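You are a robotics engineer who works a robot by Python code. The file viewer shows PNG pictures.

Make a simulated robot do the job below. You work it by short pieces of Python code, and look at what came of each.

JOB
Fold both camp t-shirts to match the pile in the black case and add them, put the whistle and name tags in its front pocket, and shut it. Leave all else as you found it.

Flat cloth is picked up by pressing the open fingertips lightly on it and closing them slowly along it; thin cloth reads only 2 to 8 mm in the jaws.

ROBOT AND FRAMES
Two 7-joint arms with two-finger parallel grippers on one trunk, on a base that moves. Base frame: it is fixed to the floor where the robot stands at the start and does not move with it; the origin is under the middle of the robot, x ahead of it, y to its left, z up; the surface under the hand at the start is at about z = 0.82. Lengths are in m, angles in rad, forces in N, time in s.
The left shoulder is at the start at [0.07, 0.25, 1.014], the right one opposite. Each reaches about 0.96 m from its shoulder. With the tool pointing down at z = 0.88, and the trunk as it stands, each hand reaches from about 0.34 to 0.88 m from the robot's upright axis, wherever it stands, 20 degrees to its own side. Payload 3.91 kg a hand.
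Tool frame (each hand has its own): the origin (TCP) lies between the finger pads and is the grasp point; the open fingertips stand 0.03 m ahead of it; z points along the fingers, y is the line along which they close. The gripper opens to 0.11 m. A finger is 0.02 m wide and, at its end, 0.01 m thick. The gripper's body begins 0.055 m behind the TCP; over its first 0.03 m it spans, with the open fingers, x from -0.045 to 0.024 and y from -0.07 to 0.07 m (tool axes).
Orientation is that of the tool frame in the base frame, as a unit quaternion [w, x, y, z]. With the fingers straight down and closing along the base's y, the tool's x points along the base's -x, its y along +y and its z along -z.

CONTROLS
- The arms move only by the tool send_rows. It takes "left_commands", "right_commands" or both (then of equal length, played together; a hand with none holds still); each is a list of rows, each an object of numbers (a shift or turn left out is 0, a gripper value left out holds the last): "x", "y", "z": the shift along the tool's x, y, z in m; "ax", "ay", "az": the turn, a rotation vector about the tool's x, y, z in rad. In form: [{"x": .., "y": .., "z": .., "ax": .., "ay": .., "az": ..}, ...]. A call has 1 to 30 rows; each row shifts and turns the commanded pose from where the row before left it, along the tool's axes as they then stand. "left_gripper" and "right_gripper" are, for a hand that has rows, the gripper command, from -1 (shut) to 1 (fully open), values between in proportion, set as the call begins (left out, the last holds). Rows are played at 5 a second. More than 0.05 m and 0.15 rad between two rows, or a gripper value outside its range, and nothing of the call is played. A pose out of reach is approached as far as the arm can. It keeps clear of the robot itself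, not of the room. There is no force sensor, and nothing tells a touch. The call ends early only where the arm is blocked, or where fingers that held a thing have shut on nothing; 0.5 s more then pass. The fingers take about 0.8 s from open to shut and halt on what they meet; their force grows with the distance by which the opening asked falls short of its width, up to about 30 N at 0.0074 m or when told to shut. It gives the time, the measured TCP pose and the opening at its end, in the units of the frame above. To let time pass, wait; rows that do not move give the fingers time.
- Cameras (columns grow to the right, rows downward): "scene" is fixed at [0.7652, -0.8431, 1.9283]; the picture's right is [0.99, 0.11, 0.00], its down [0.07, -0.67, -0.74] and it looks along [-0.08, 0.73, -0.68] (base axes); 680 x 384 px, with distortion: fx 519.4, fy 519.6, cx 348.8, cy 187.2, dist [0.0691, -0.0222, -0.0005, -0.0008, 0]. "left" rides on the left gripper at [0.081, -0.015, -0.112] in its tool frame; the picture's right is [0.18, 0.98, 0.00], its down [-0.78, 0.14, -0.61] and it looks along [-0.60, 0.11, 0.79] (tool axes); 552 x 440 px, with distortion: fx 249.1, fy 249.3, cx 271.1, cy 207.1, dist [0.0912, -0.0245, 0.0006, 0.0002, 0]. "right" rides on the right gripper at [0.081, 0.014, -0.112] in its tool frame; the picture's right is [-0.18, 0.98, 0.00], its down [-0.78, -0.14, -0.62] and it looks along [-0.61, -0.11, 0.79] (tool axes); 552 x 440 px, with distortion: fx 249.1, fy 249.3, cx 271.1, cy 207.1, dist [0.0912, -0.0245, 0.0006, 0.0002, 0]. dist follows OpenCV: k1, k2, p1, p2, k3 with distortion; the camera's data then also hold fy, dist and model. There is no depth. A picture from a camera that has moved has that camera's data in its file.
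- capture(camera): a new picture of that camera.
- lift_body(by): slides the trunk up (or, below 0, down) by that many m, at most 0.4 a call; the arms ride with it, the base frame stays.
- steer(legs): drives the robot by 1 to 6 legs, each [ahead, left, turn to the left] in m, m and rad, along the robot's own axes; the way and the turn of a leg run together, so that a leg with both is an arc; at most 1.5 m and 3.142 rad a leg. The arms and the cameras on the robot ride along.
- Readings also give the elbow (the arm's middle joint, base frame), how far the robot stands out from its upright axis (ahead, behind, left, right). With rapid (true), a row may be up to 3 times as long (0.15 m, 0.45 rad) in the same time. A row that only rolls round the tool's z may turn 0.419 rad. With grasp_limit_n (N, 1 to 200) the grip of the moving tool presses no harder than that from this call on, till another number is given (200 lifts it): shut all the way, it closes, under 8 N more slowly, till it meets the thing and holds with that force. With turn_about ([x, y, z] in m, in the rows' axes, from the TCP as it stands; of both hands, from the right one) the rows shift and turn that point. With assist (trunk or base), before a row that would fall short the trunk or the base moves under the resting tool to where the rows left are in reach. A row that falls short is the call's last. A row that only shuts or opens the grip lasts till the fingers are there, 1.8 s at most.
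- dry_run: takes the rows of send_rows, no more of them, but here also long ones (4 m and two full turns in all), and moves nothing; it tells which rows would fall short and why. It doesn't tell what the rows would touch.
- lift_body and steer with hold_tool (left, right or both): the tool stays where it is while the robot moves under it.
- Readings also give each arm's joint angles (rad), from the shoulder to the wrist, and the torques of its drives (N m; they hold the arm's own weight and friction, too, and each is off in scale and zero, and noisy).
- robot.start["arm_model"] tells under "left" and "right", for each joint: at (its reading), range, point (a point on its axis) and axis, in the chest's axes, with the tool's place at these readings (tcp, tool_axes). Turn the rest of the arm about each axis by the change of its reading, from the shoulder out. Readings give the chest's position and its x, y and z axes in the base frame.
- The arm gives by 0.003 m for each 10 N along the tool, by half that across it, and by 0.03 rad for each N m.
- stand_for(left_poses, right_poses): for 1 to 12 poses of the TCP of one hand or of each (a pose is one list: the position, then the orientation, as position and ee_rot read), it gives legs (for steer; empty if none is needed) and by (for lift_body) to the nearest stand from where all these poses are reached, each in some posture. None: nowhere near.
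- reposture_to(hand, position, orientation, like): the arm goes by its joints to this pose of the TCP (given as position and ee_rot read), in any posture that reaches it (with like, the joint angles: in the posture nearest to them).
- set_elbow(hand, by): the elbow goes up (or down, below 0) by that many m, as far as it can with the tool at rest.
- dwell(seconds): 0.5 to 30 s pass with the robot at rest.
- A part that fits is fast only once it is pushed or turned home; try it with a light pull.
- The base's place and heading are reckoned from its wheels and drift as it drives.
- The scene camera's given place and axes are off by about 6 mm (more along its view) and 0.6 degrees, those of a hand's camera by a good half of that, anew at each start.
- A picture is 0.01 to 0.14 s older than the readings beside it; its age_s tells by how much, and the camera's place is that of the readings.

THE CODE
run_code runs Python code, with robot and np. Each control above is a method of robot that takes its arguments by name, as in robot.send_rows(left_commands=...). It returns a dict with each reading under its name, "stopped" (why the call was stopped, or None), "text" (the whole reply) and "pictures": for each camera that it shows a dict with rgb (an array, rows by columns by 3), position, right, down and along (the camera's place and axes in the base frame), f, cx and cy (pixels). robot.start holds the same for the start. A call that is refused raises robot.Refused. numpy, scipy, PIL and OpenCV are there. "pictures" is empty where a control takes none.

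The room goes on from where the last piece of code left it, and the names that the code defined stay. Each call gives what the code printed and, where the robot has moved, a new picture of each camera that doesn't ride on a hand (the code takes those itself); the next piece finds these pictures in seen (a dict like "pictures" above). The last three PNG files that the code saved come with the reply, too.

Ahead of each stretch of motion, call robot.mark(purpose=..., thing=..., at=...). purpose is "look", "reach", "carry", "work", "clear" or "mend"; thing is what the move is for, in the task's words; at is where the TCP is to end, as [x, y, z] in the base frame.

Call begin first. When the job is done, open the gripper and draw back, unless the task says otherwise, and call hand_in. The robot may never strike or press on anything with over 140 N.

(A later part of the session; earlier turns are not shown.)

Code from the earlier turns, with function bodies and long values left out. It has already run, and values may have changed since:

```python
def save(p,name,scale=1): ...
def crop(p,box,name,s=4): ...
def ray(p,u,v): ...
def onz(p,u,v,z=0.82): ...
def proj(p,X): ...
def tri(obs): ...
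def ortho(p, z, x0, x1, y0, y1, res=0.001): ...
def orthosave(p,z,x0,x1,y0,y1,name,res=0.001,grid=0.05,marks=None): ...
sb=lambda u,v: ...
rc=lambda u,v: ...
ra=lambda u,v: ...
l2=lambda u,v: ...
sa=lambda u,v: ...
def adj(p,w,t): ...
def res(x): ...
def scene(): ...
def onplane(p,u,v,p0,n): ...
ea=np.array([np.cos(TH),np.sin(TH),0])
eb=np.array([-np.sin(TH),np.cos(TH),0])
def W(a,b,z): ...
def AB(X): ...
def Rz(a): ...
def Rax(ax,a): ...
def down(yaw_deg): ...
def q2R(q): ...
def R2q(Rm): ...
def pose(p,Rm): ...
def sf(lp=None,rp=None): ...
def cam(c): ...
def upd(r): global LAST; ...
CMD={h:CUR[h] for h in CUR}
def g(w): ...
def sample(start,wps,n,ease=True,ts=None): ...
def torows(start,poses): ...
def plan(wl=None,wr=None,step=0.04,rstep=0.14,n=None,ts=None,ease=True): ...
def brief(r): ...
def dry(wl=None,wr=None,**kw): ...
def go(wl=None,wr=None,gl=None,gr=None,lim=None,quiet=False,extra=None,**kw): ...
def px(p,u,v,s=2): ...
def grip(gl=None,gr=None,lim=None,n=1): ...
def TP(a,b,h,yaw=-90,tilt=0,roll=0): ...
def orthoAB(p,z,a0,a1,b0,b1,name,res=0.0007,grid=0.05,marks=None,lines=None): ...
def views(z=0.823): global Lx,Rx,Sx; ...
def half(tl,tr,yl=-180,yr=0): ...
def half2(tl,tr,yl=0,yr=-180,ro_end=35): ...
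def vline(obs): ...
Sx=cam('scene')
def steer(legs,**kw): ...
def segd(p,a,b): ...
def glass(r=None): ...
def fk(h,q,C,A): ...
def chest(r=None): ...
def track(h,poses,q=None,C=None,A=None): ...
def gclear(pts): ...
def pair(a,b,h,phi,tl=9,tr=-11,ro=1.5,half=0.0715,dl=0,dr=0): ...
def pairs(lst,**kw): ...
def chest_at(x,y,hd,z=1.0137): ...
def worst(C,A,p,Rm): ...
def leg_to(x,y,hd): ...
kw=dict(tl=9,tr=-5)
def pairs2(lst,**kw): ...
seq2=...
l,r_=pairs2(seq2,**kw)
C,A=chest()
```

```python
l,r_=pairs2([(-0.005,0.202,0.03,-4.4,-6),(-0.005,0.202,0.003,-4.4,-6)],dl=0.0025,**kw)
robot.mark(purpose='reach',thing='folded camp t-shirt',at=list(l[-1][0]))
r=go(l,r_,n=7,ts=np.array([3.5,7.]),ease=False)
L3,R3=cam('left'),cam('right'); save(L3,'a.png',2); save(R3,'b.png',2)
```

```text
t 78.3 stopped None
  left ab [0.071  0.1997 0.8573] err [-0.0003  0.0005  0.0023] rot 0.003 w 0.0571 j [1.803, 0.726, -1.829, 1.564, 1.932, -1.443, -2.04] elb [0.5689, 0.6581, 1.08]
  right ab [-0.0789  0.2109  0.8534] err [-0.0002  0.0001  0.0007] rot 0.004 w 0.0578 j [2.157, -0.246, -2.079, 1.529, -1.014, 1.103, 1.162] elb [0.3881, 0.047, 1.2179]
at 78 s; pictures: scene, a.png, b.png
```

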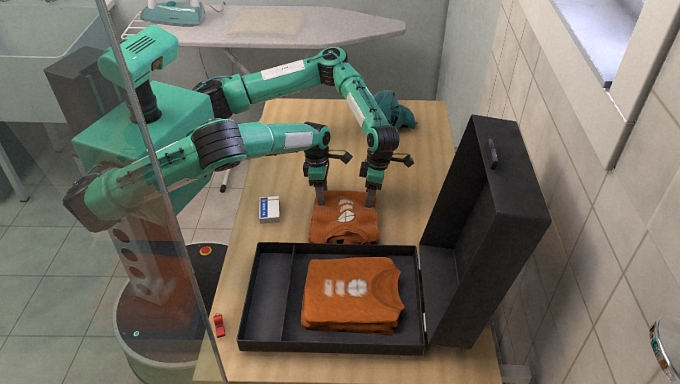

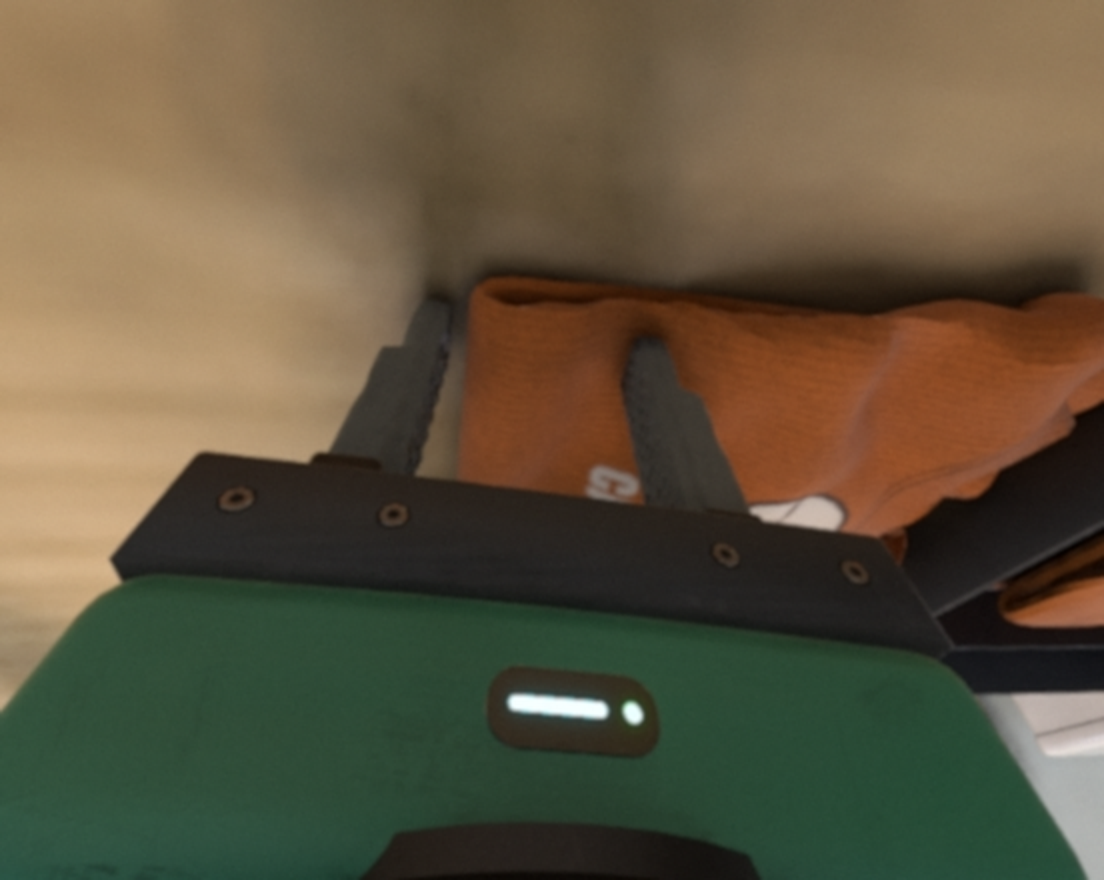

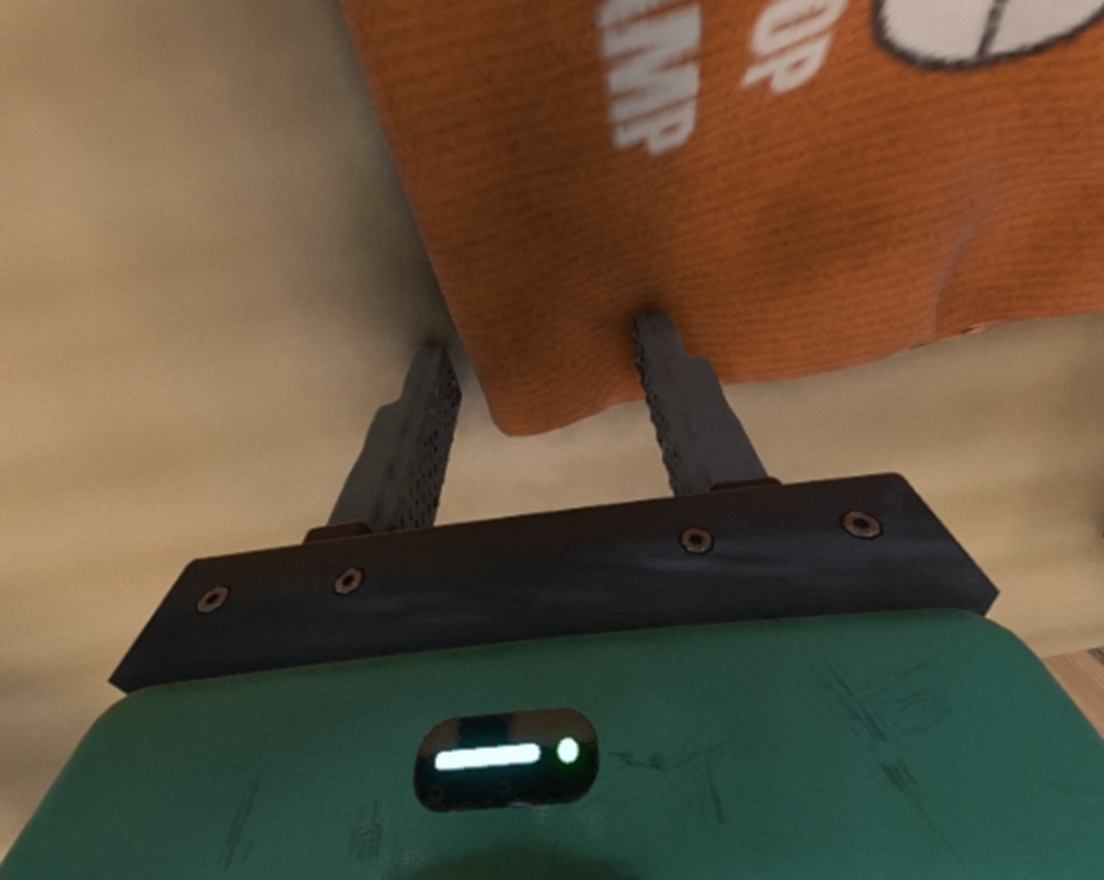

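```python
r=robot.send_rows(left_commands=[{},{}],right_commands=[{'z':0.0015},{}],left_gripper=-1,right_gripper=-1,grasp_limit_n=7); upd(r)
CMD['right']=(CMD['right'][0]+0.0015*CMD['right'][1][:,2],CMD['right'][1]); brief(r)
L3,R3=cam('left'),cam('right'); save(L3,'a.png',2); save(R3,'b.png',2)
```

```text
t 79.6 stopped None
  left ab [0.0707 0.1986 0.8576] err [-0.0005 -0.0007  0.0026] rot 0.002 w 0.0413 j [1.801, 0.724, -1.826, 1.564, 1.929, -1.442, -2.04] elb [0.569, 0.657, 1.0801]
  right ab [-0.0787  0.2099  0.8532] err [-0.0001 -0.0007  0.002 ] rot 0.010 w 0.0469 j [2.157, -0.251, -2.082, 1.522, -1.012, 1.112, 1.164] elb [0.3879, 0.049, 1.217]
at 80 s; pictures: scene, a.png, b.png
```

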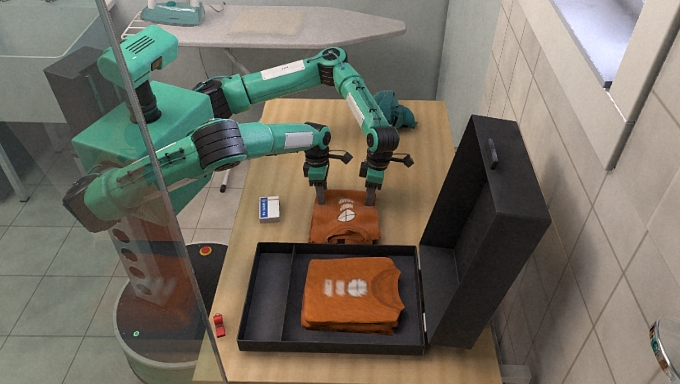

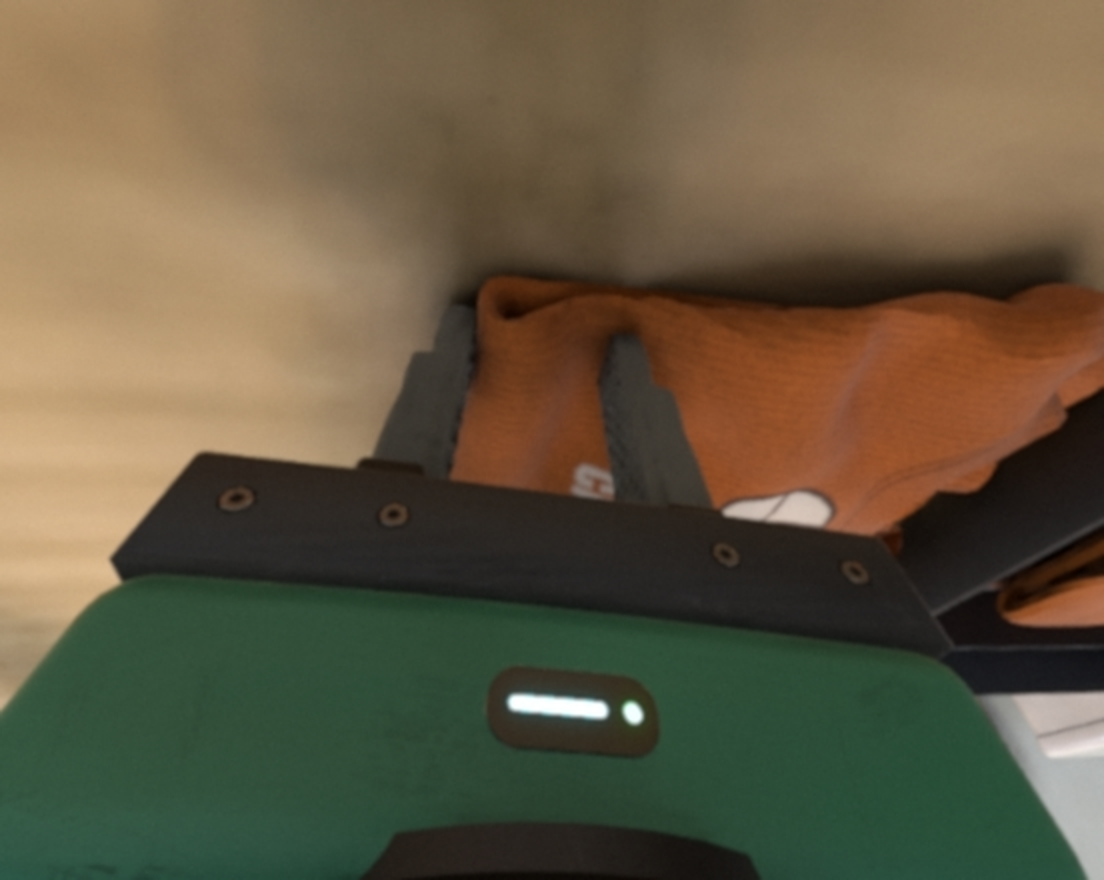

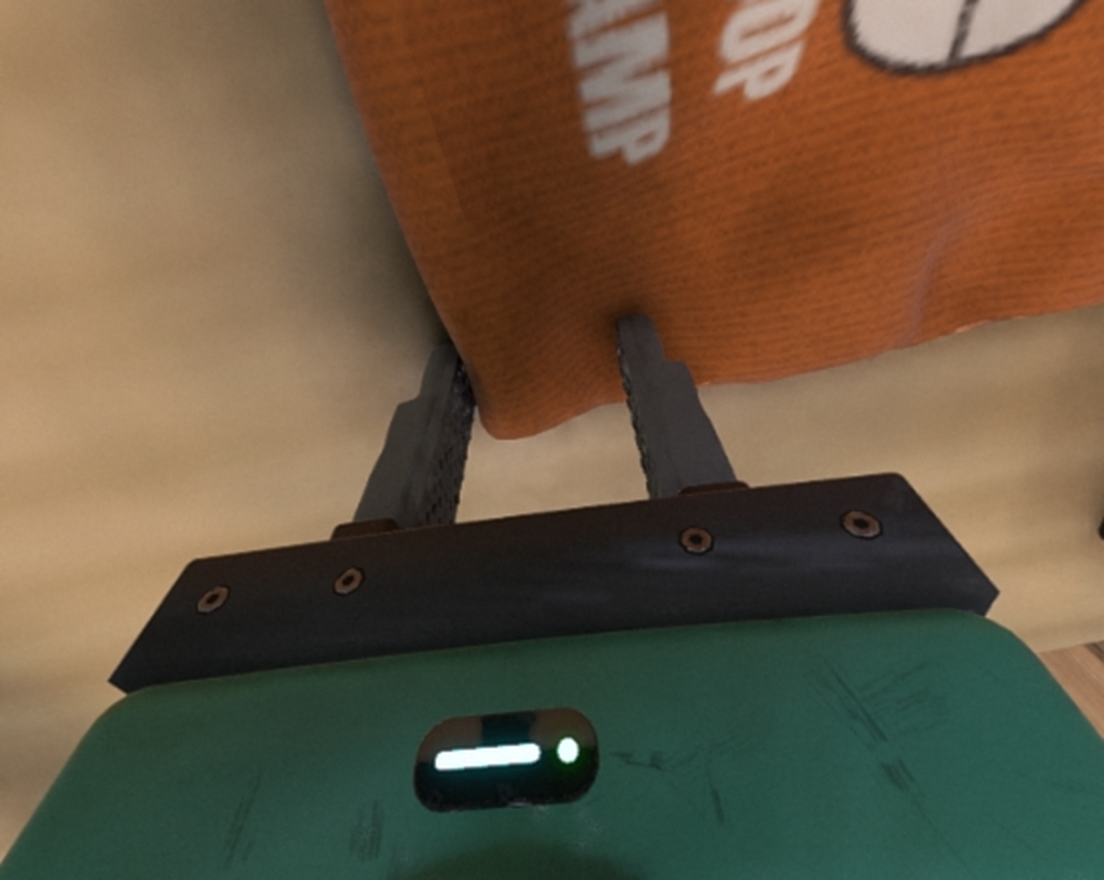

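```python
r=grip(0,0,lim=14,n=2)
L3,R3=cam('left'),cam('right'); save(L3,'a.png',2); save(R3,'b.png',2)
```

```text
t 81.1 stopped None
  left ab [0.0712 0.1989 0.8586] err [ 0.     -0.0003  0.0036] rot 0.008 w 0.0198 j [1.799, 0.726, -1.822, 1.562, 1.93, -1.443, -2.047] elb [0.5691, 0.6579, 1.079]
  right ab [-0.0786  0.2098  0.8543] err [ 0.     -0.0008  0.0031] rot 0.006 w 0.0254 j [2.159, -0.248, -2.08, 1.525, -1.014, 1.107, 1.168] elb [0.3879, 0.0479, 1.2179]
at 81 s; pictures: scene, a.png, b.png
```

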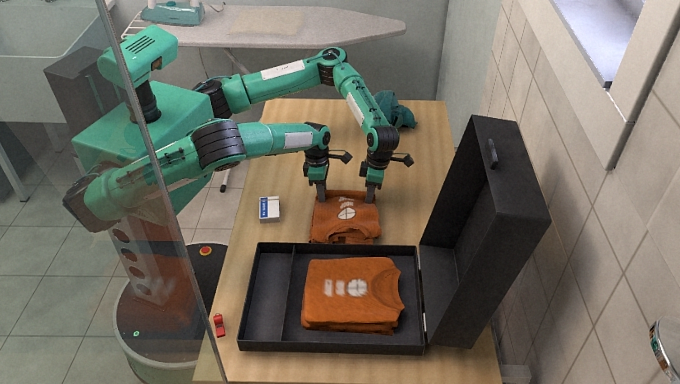

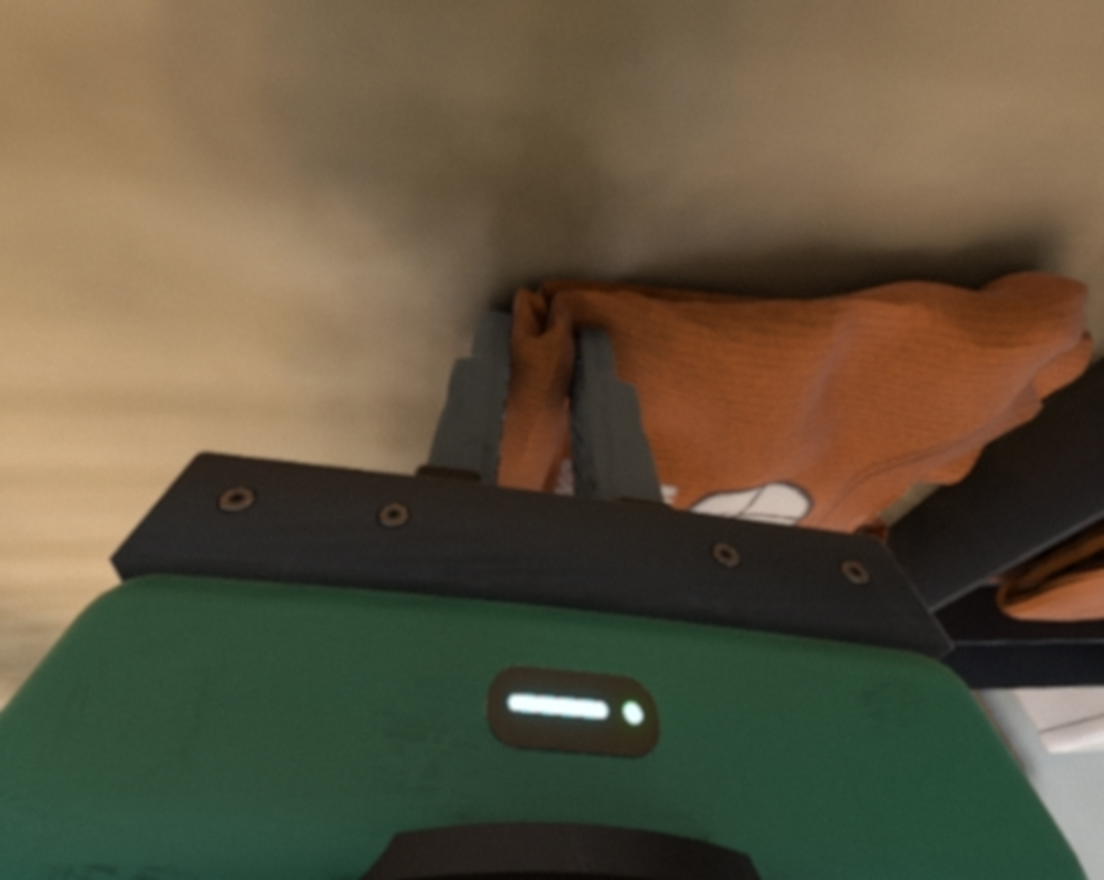

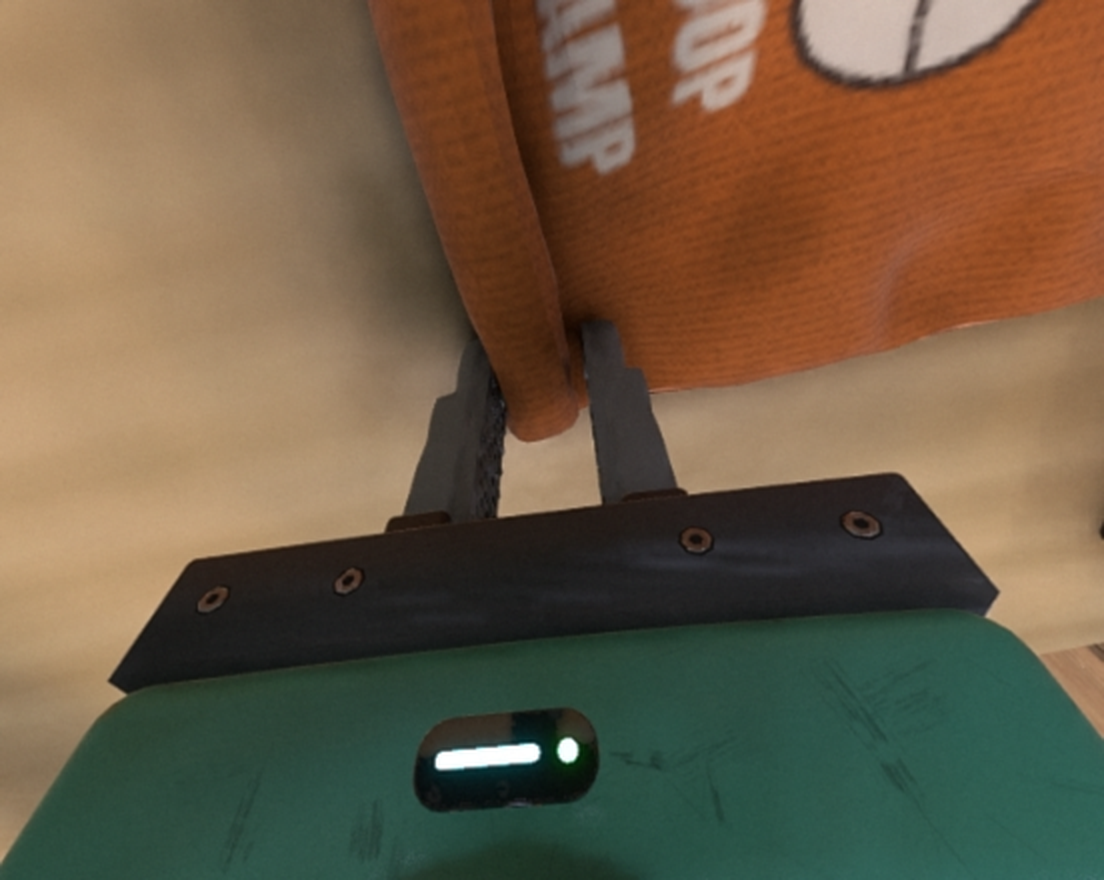

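```python
r=grip(0,0,lim=30,n=2)
L3,R3=cam('left'),cam('right'); crop(L3,(150,60,400,270),'a.png',4); crop(R3,(150,60,400,270),'b.png',4)
```

```text
t 82.6 stopped None
  left ab [0.0703 0.1986 0.8591] err [-0.0009 -0.0007  0.0041] rot 0.005 w 0.0109 j [1.81, 0.723, -1.84, 1.564, 1.934, -1.435, -2.044] elb [0.5689, 0.6569, 1.084]
  right ab [-0.0786  0.2101  0.8558] err [ 0.     -0.0005  0.0046] rot 0.004 w 0.0079 j [2.155, -0.246, -2.079, 1.522, -1.012, 1.112, 1.162] elb [0.3878, 0.0469, 1.2179]
at 83 s; pictures: scene, a.png, b.png
```

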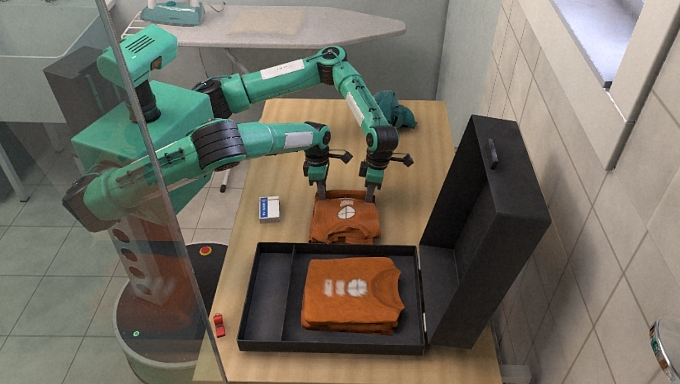

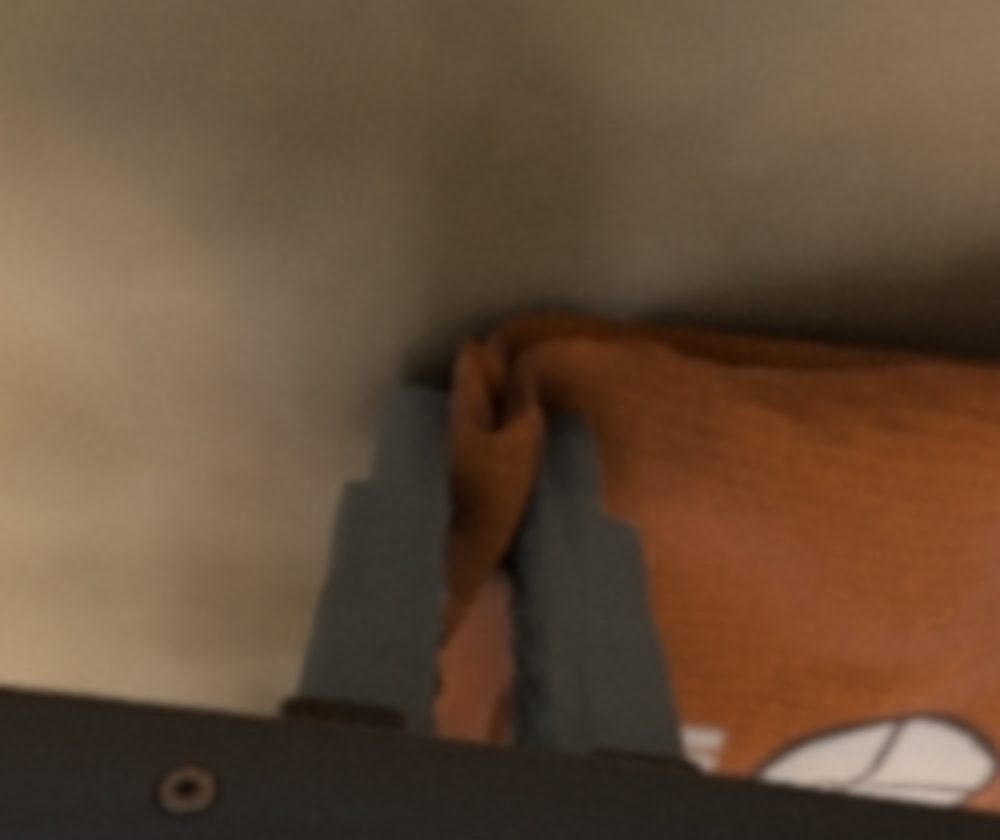

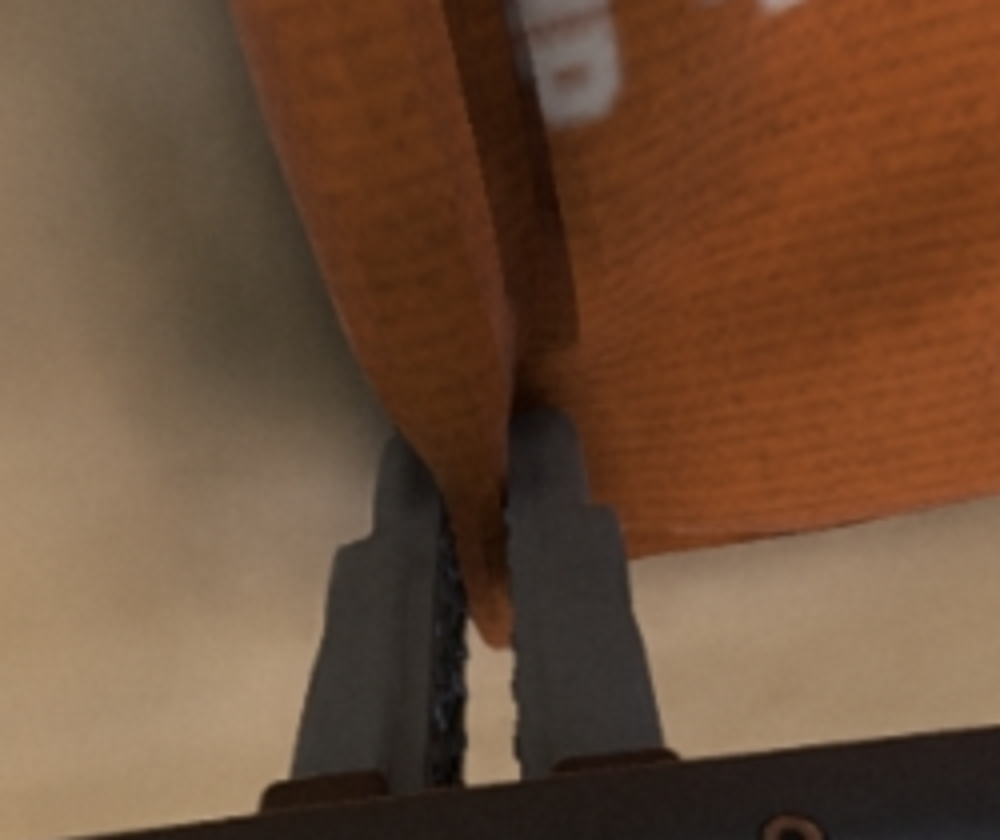

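```python
l,r_=pairs2([(-0.005,0.200,0.05,-4.4,-8),(-0.005,0.18,0.13,-4.4,-12),(-0.005,0.145,0.21,-3,-16),(-0.003,0.115,0.295,2,-18)],dl=0.0025,**kw)
robot.mark(purpose='carry',thing='folded camp t-shirt',at=list(pair(-0.05,-0.16,0.06,91.5,ro=0,**kw)[0][0]))
r=go(l,r_,n=14); print(glass())
views(0.835); crop(Sx,(260,90,460,280),'c.png',6)
```

```text
t 85.8 stopped None
  left ab [0.073  0.1266 1.1464] err [ 0.0001 -0.0002  0.0007] rot 0.006 w 0.0102 j [2.093, 0.511, -1.625, 1.171, 2.192, -1.705, -1.958] elb [0.5519, 0.5871, 1.1919]
  right ab [-0.0774  0.1212  1.1436] err [-0.     -0.0004  0.0002] rot 0.001 w 0.0076 j [2.468, -0.073, -1.906, 1.286, -0.901, 1.686, 0.721] elb [0.299, 0.007, 1.321]
0.368
at 86 s; pictures: scene, a.png, b.png, c.png
```

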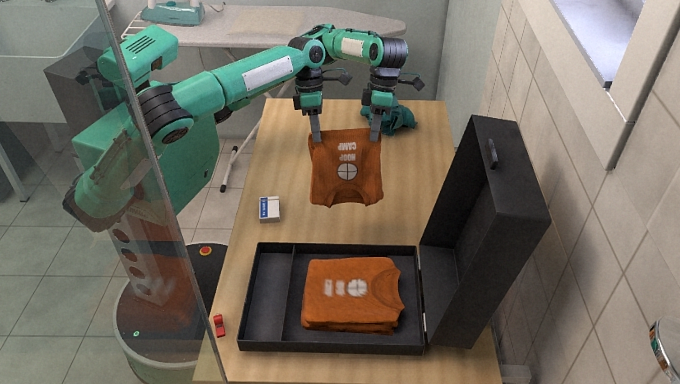

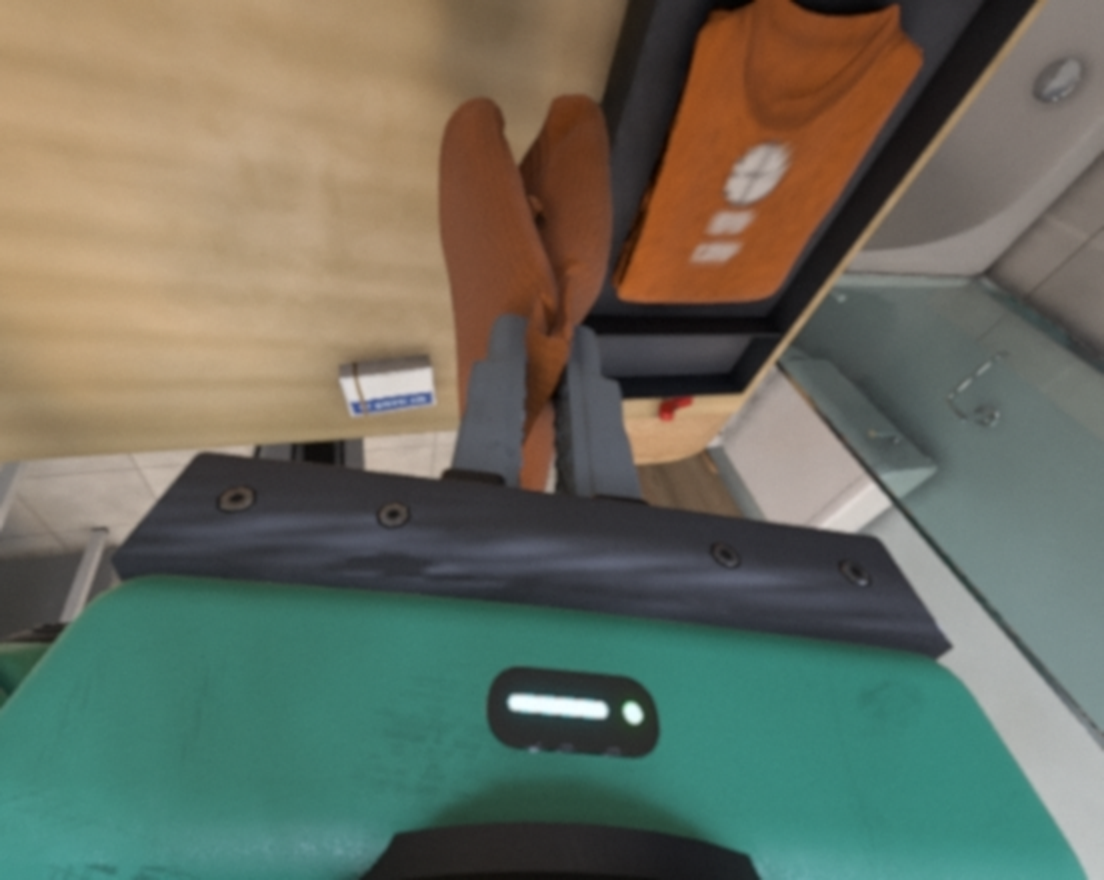

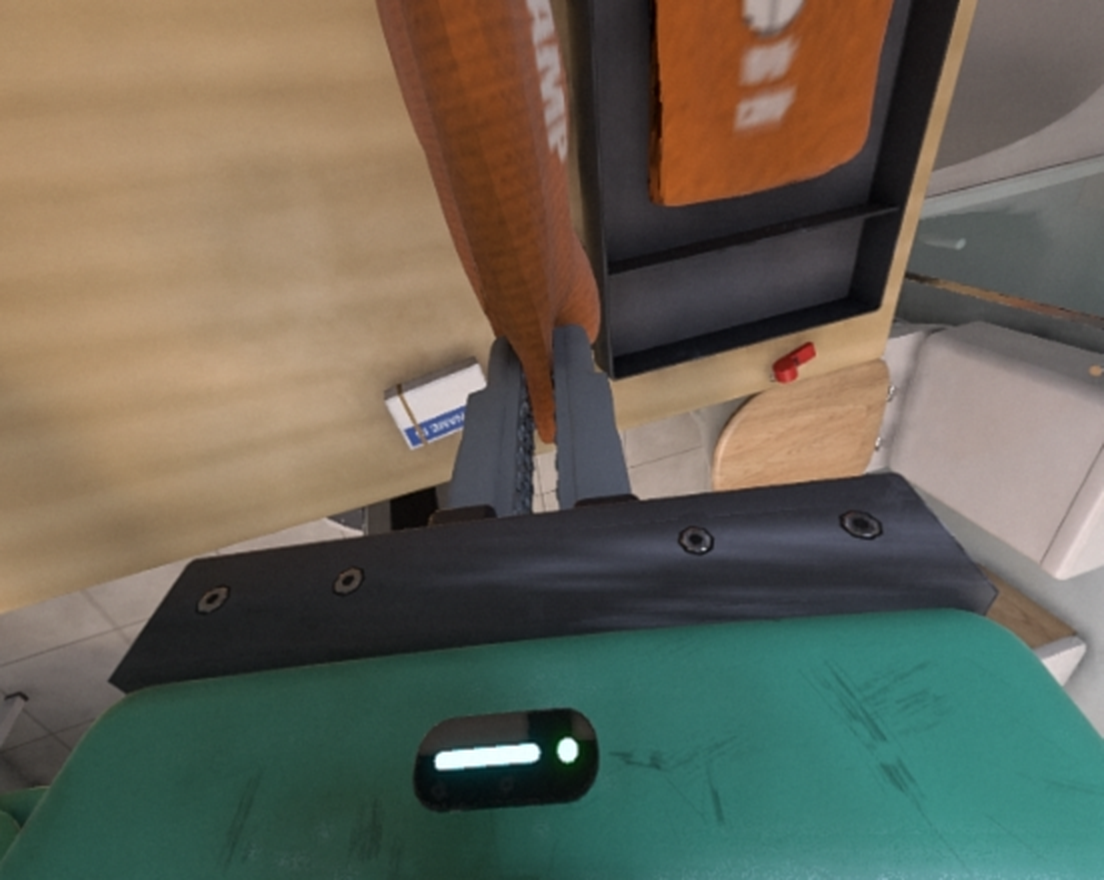

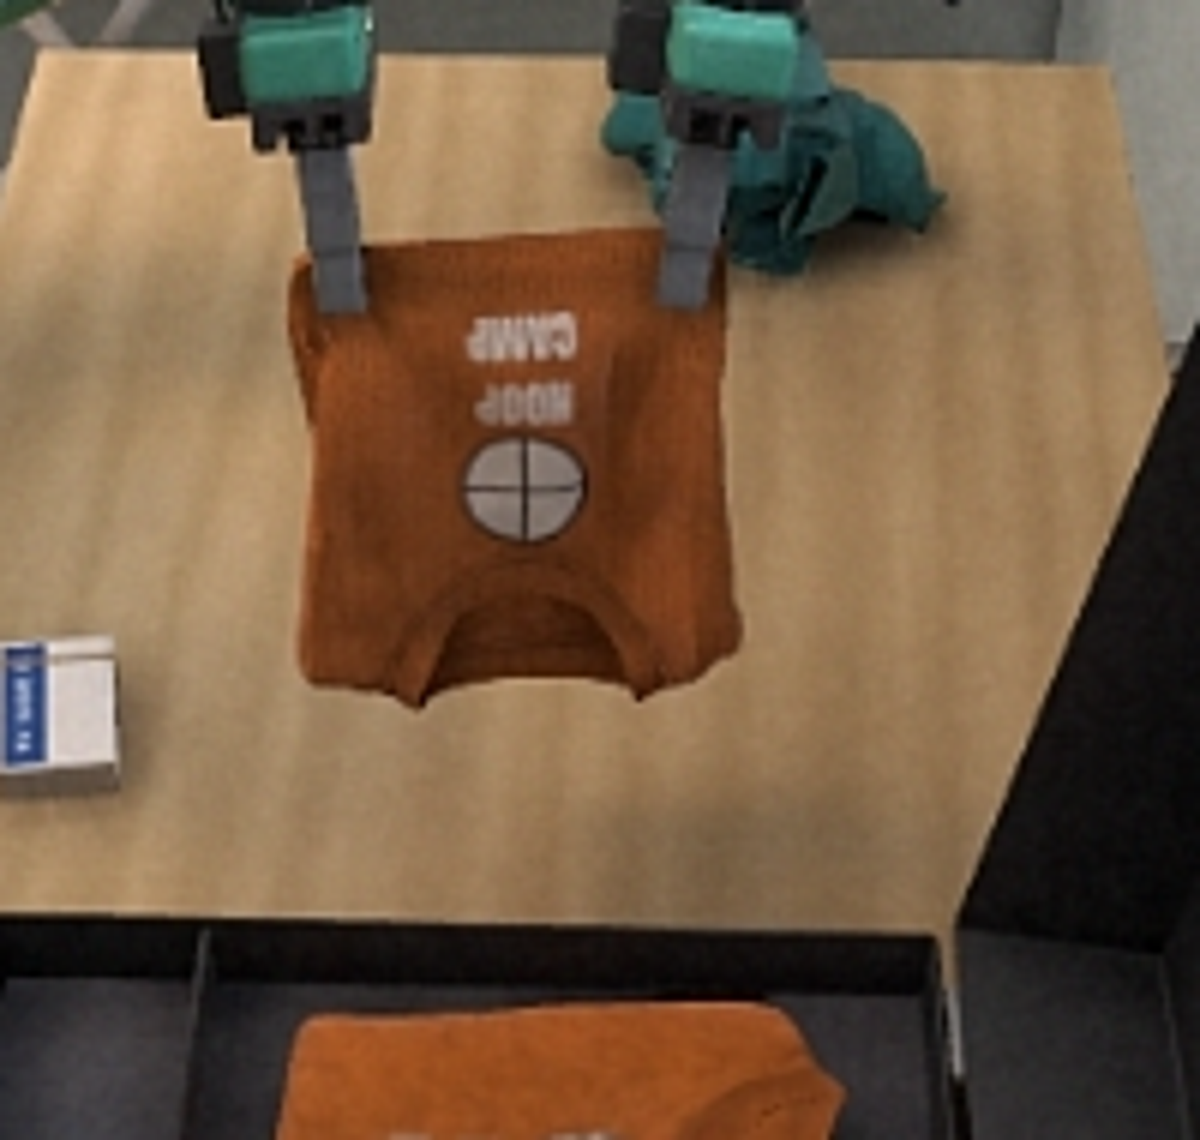

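```python
for uv in[(418,708),(641,700),(302,682),(742,648),(525,677)]:
    print(AB(onplane(Sx,260+uv[0]/6-.42,90+uv[1]/6-.42,W(0,0.10,0),eb)))
l,r_=pairs2([(0.035,0.02,0.295,35,-21),(0.09,-0.10,0.29,68,-25),(0.14,-0.16,0.28,91.5,-27)],dl=0.0025,**kw)
dry(l,r_,n=16)
r=go(l,r_,n=16); print(glass())
views(0.835); crop(Sx,(270,140,500,370),'c.png',5)
```

```text
[-0.0489  0.1     0.8858]
[0.0568 0.1    0.8942]
[-0.1033  0.1     0.9014]
[0.1027 0.1    0.9295]
[0.0019 0.1    0.9077]
16 rows: every row is in reach
t 90.5 stopped None
  left ab [ 0.1248 -0.0877  1.1286] err [ 0.0005 -0.0034 -0.0003] rot 0.004 w 0.0096 j [2.145, -0.087, -1.983, 0.689, 1.913, -1.4, -0.468] elb [0.504, 0.359, 1.222]
  right ab [ 0.1295 -0.2366  1.1256] err [ 0.0013 -0.0021 -0.001 ] rot 0.003 w 0.0073 j [1.988, 0.173, -1.703, 0.482, -1.19, 1.442, -1.679] elb [0.3739, -0.1208, 1.172]
0.199
at 91 s; pictures: scene, a.png, b.png, c.png
```

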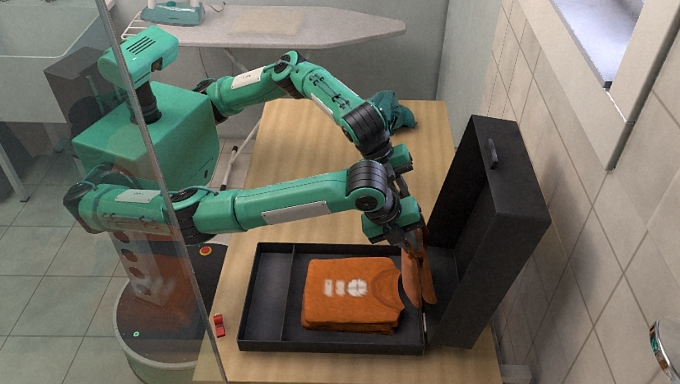

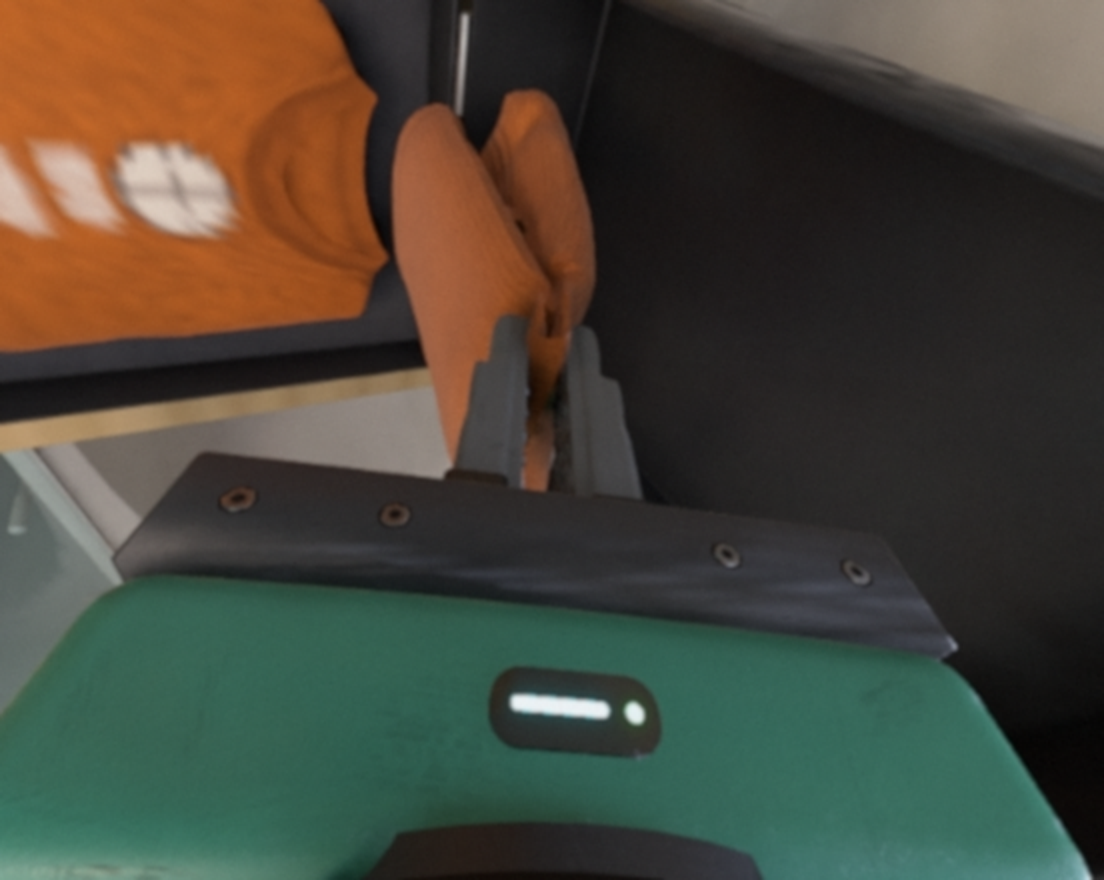

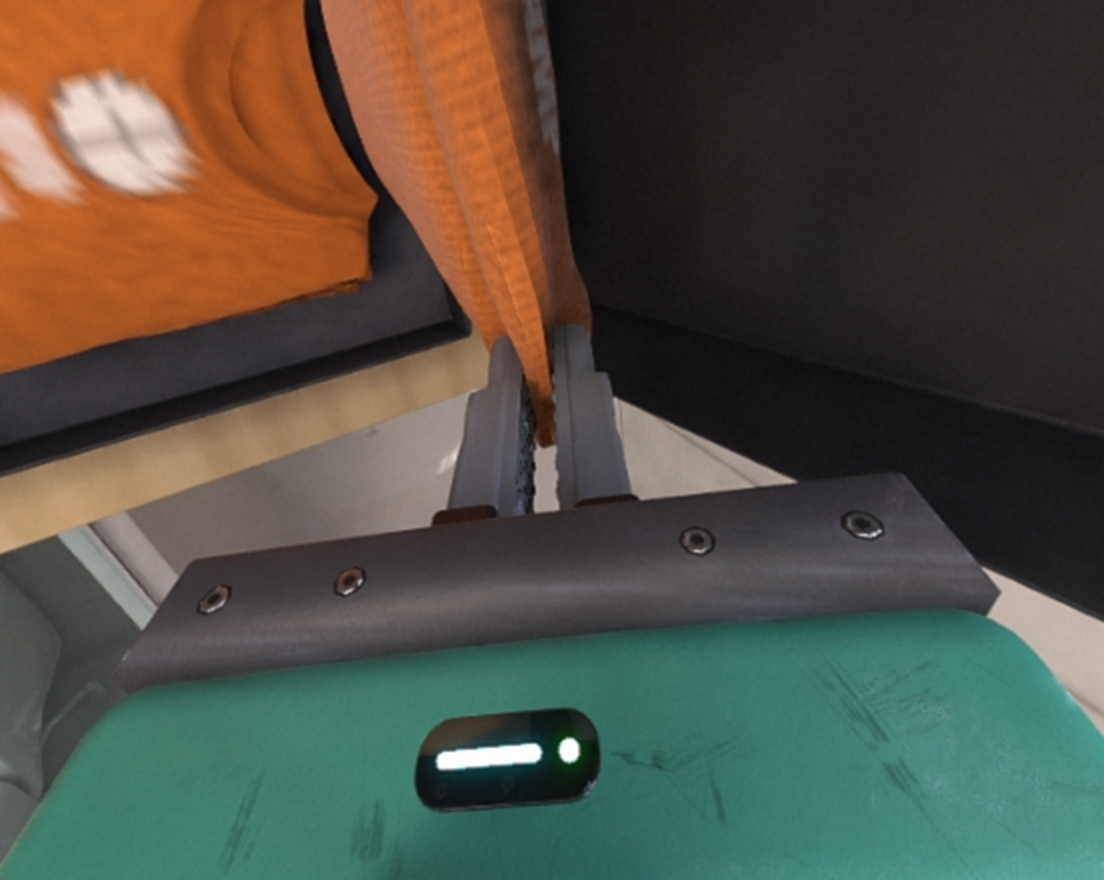

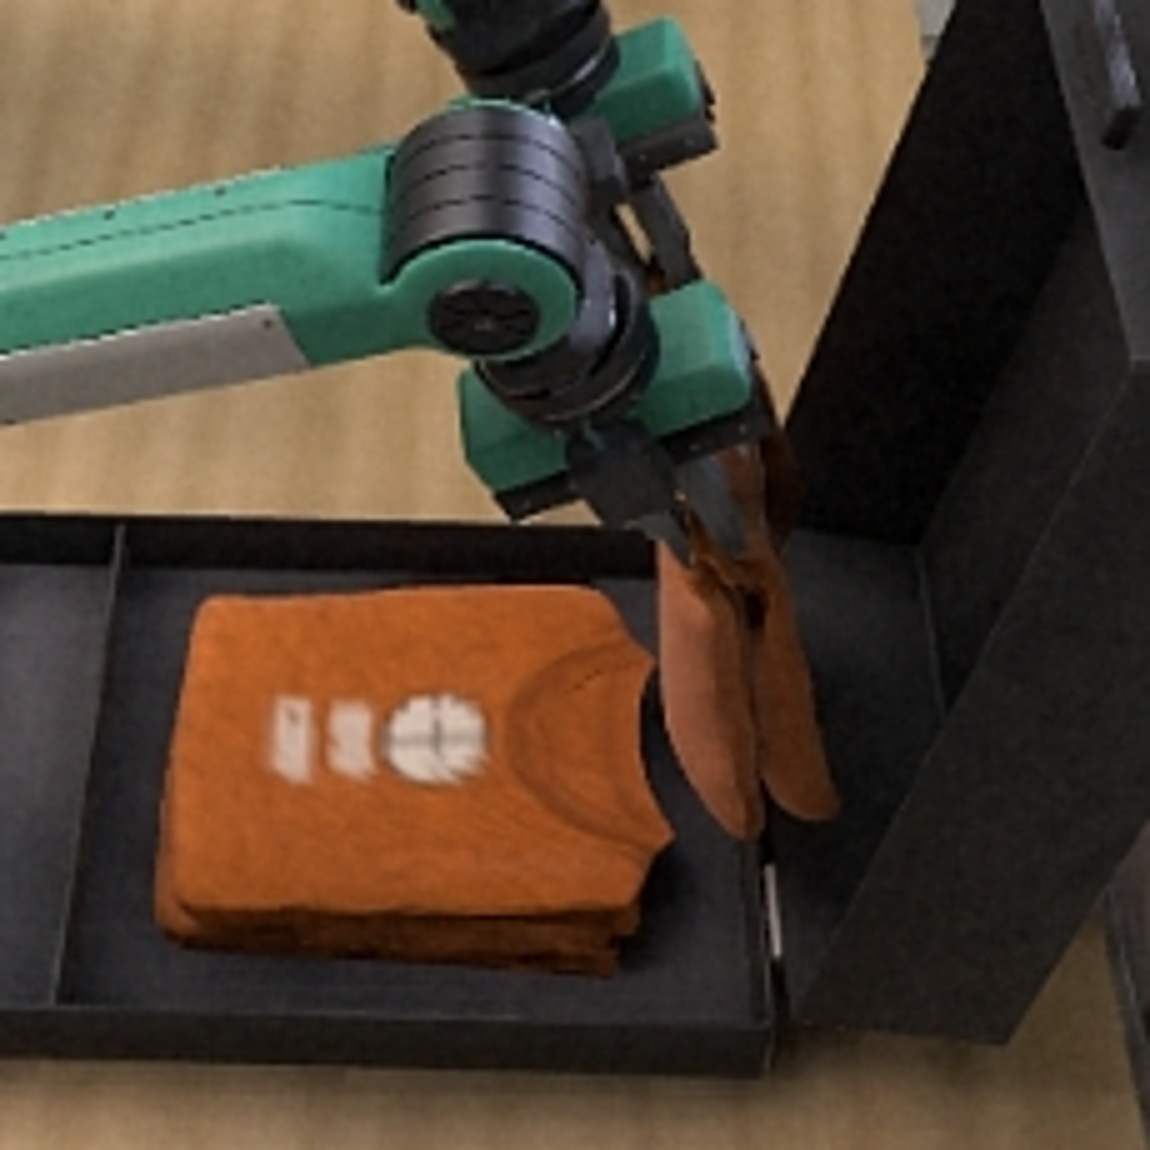

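```python
lay=[(0.115,-0.159,0.243,91.5,-27),(0.06,-0.159,0.188,91.5,-27),(0.0,-0.160,0.125,91.5,-28),(-0.045,-0.161,0.080,91.5,-29),(-0.062,-0.161,0.064,91.5,-30)]
l,r_=pairs2(lay,dl=0.0025,**kw)
C,A=chest(); print([round(float(worst(C,A,*p)),3) for p in r_])
dry(l,r_,n=16)
```

```text
[0.144, 0.113, 0.107, 0.114, 0.119]
16 rows: every row is in reach
at 92 s; pictures: scene
```

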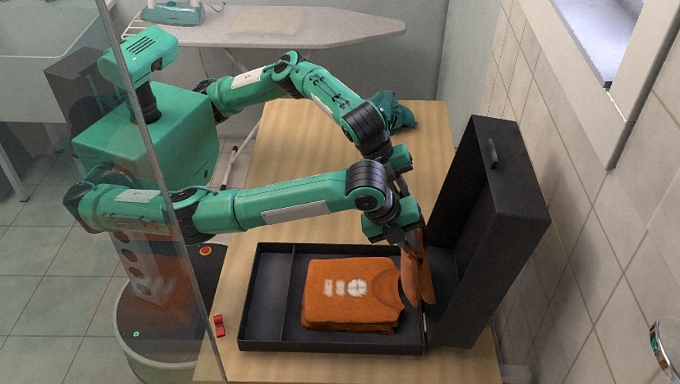

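```python
r=go(l,r_,n=16); print(glass())
views(0.87); crop(Sx,(230,170,460,370),'c.png',6)
```

```text
t 95.6 stopped None
  left ab [-0.0794 -0.087   0.9123] err [-0.0004 -0.0019  0.0001] rot 0.005 w 0.0096 j [2.22, -0.077, -2.131, 1.613, 1.676, -1.059, 0.417] elb [0.492, 0.3691, 1.2461]
  right ab [-0.0754 -0.2365  0.9094] err [-0.0003 -0.0011 -0.0005] rot 0.004 w 0.0073 j [1.946, 0.904, -1.909, 1.796, -1.504, 0.969, -1.126] elb [0.1819, -0.3242, 1.1039]
0.122
at 96 s; pictures: scene, a.png, b.png, c.png
```

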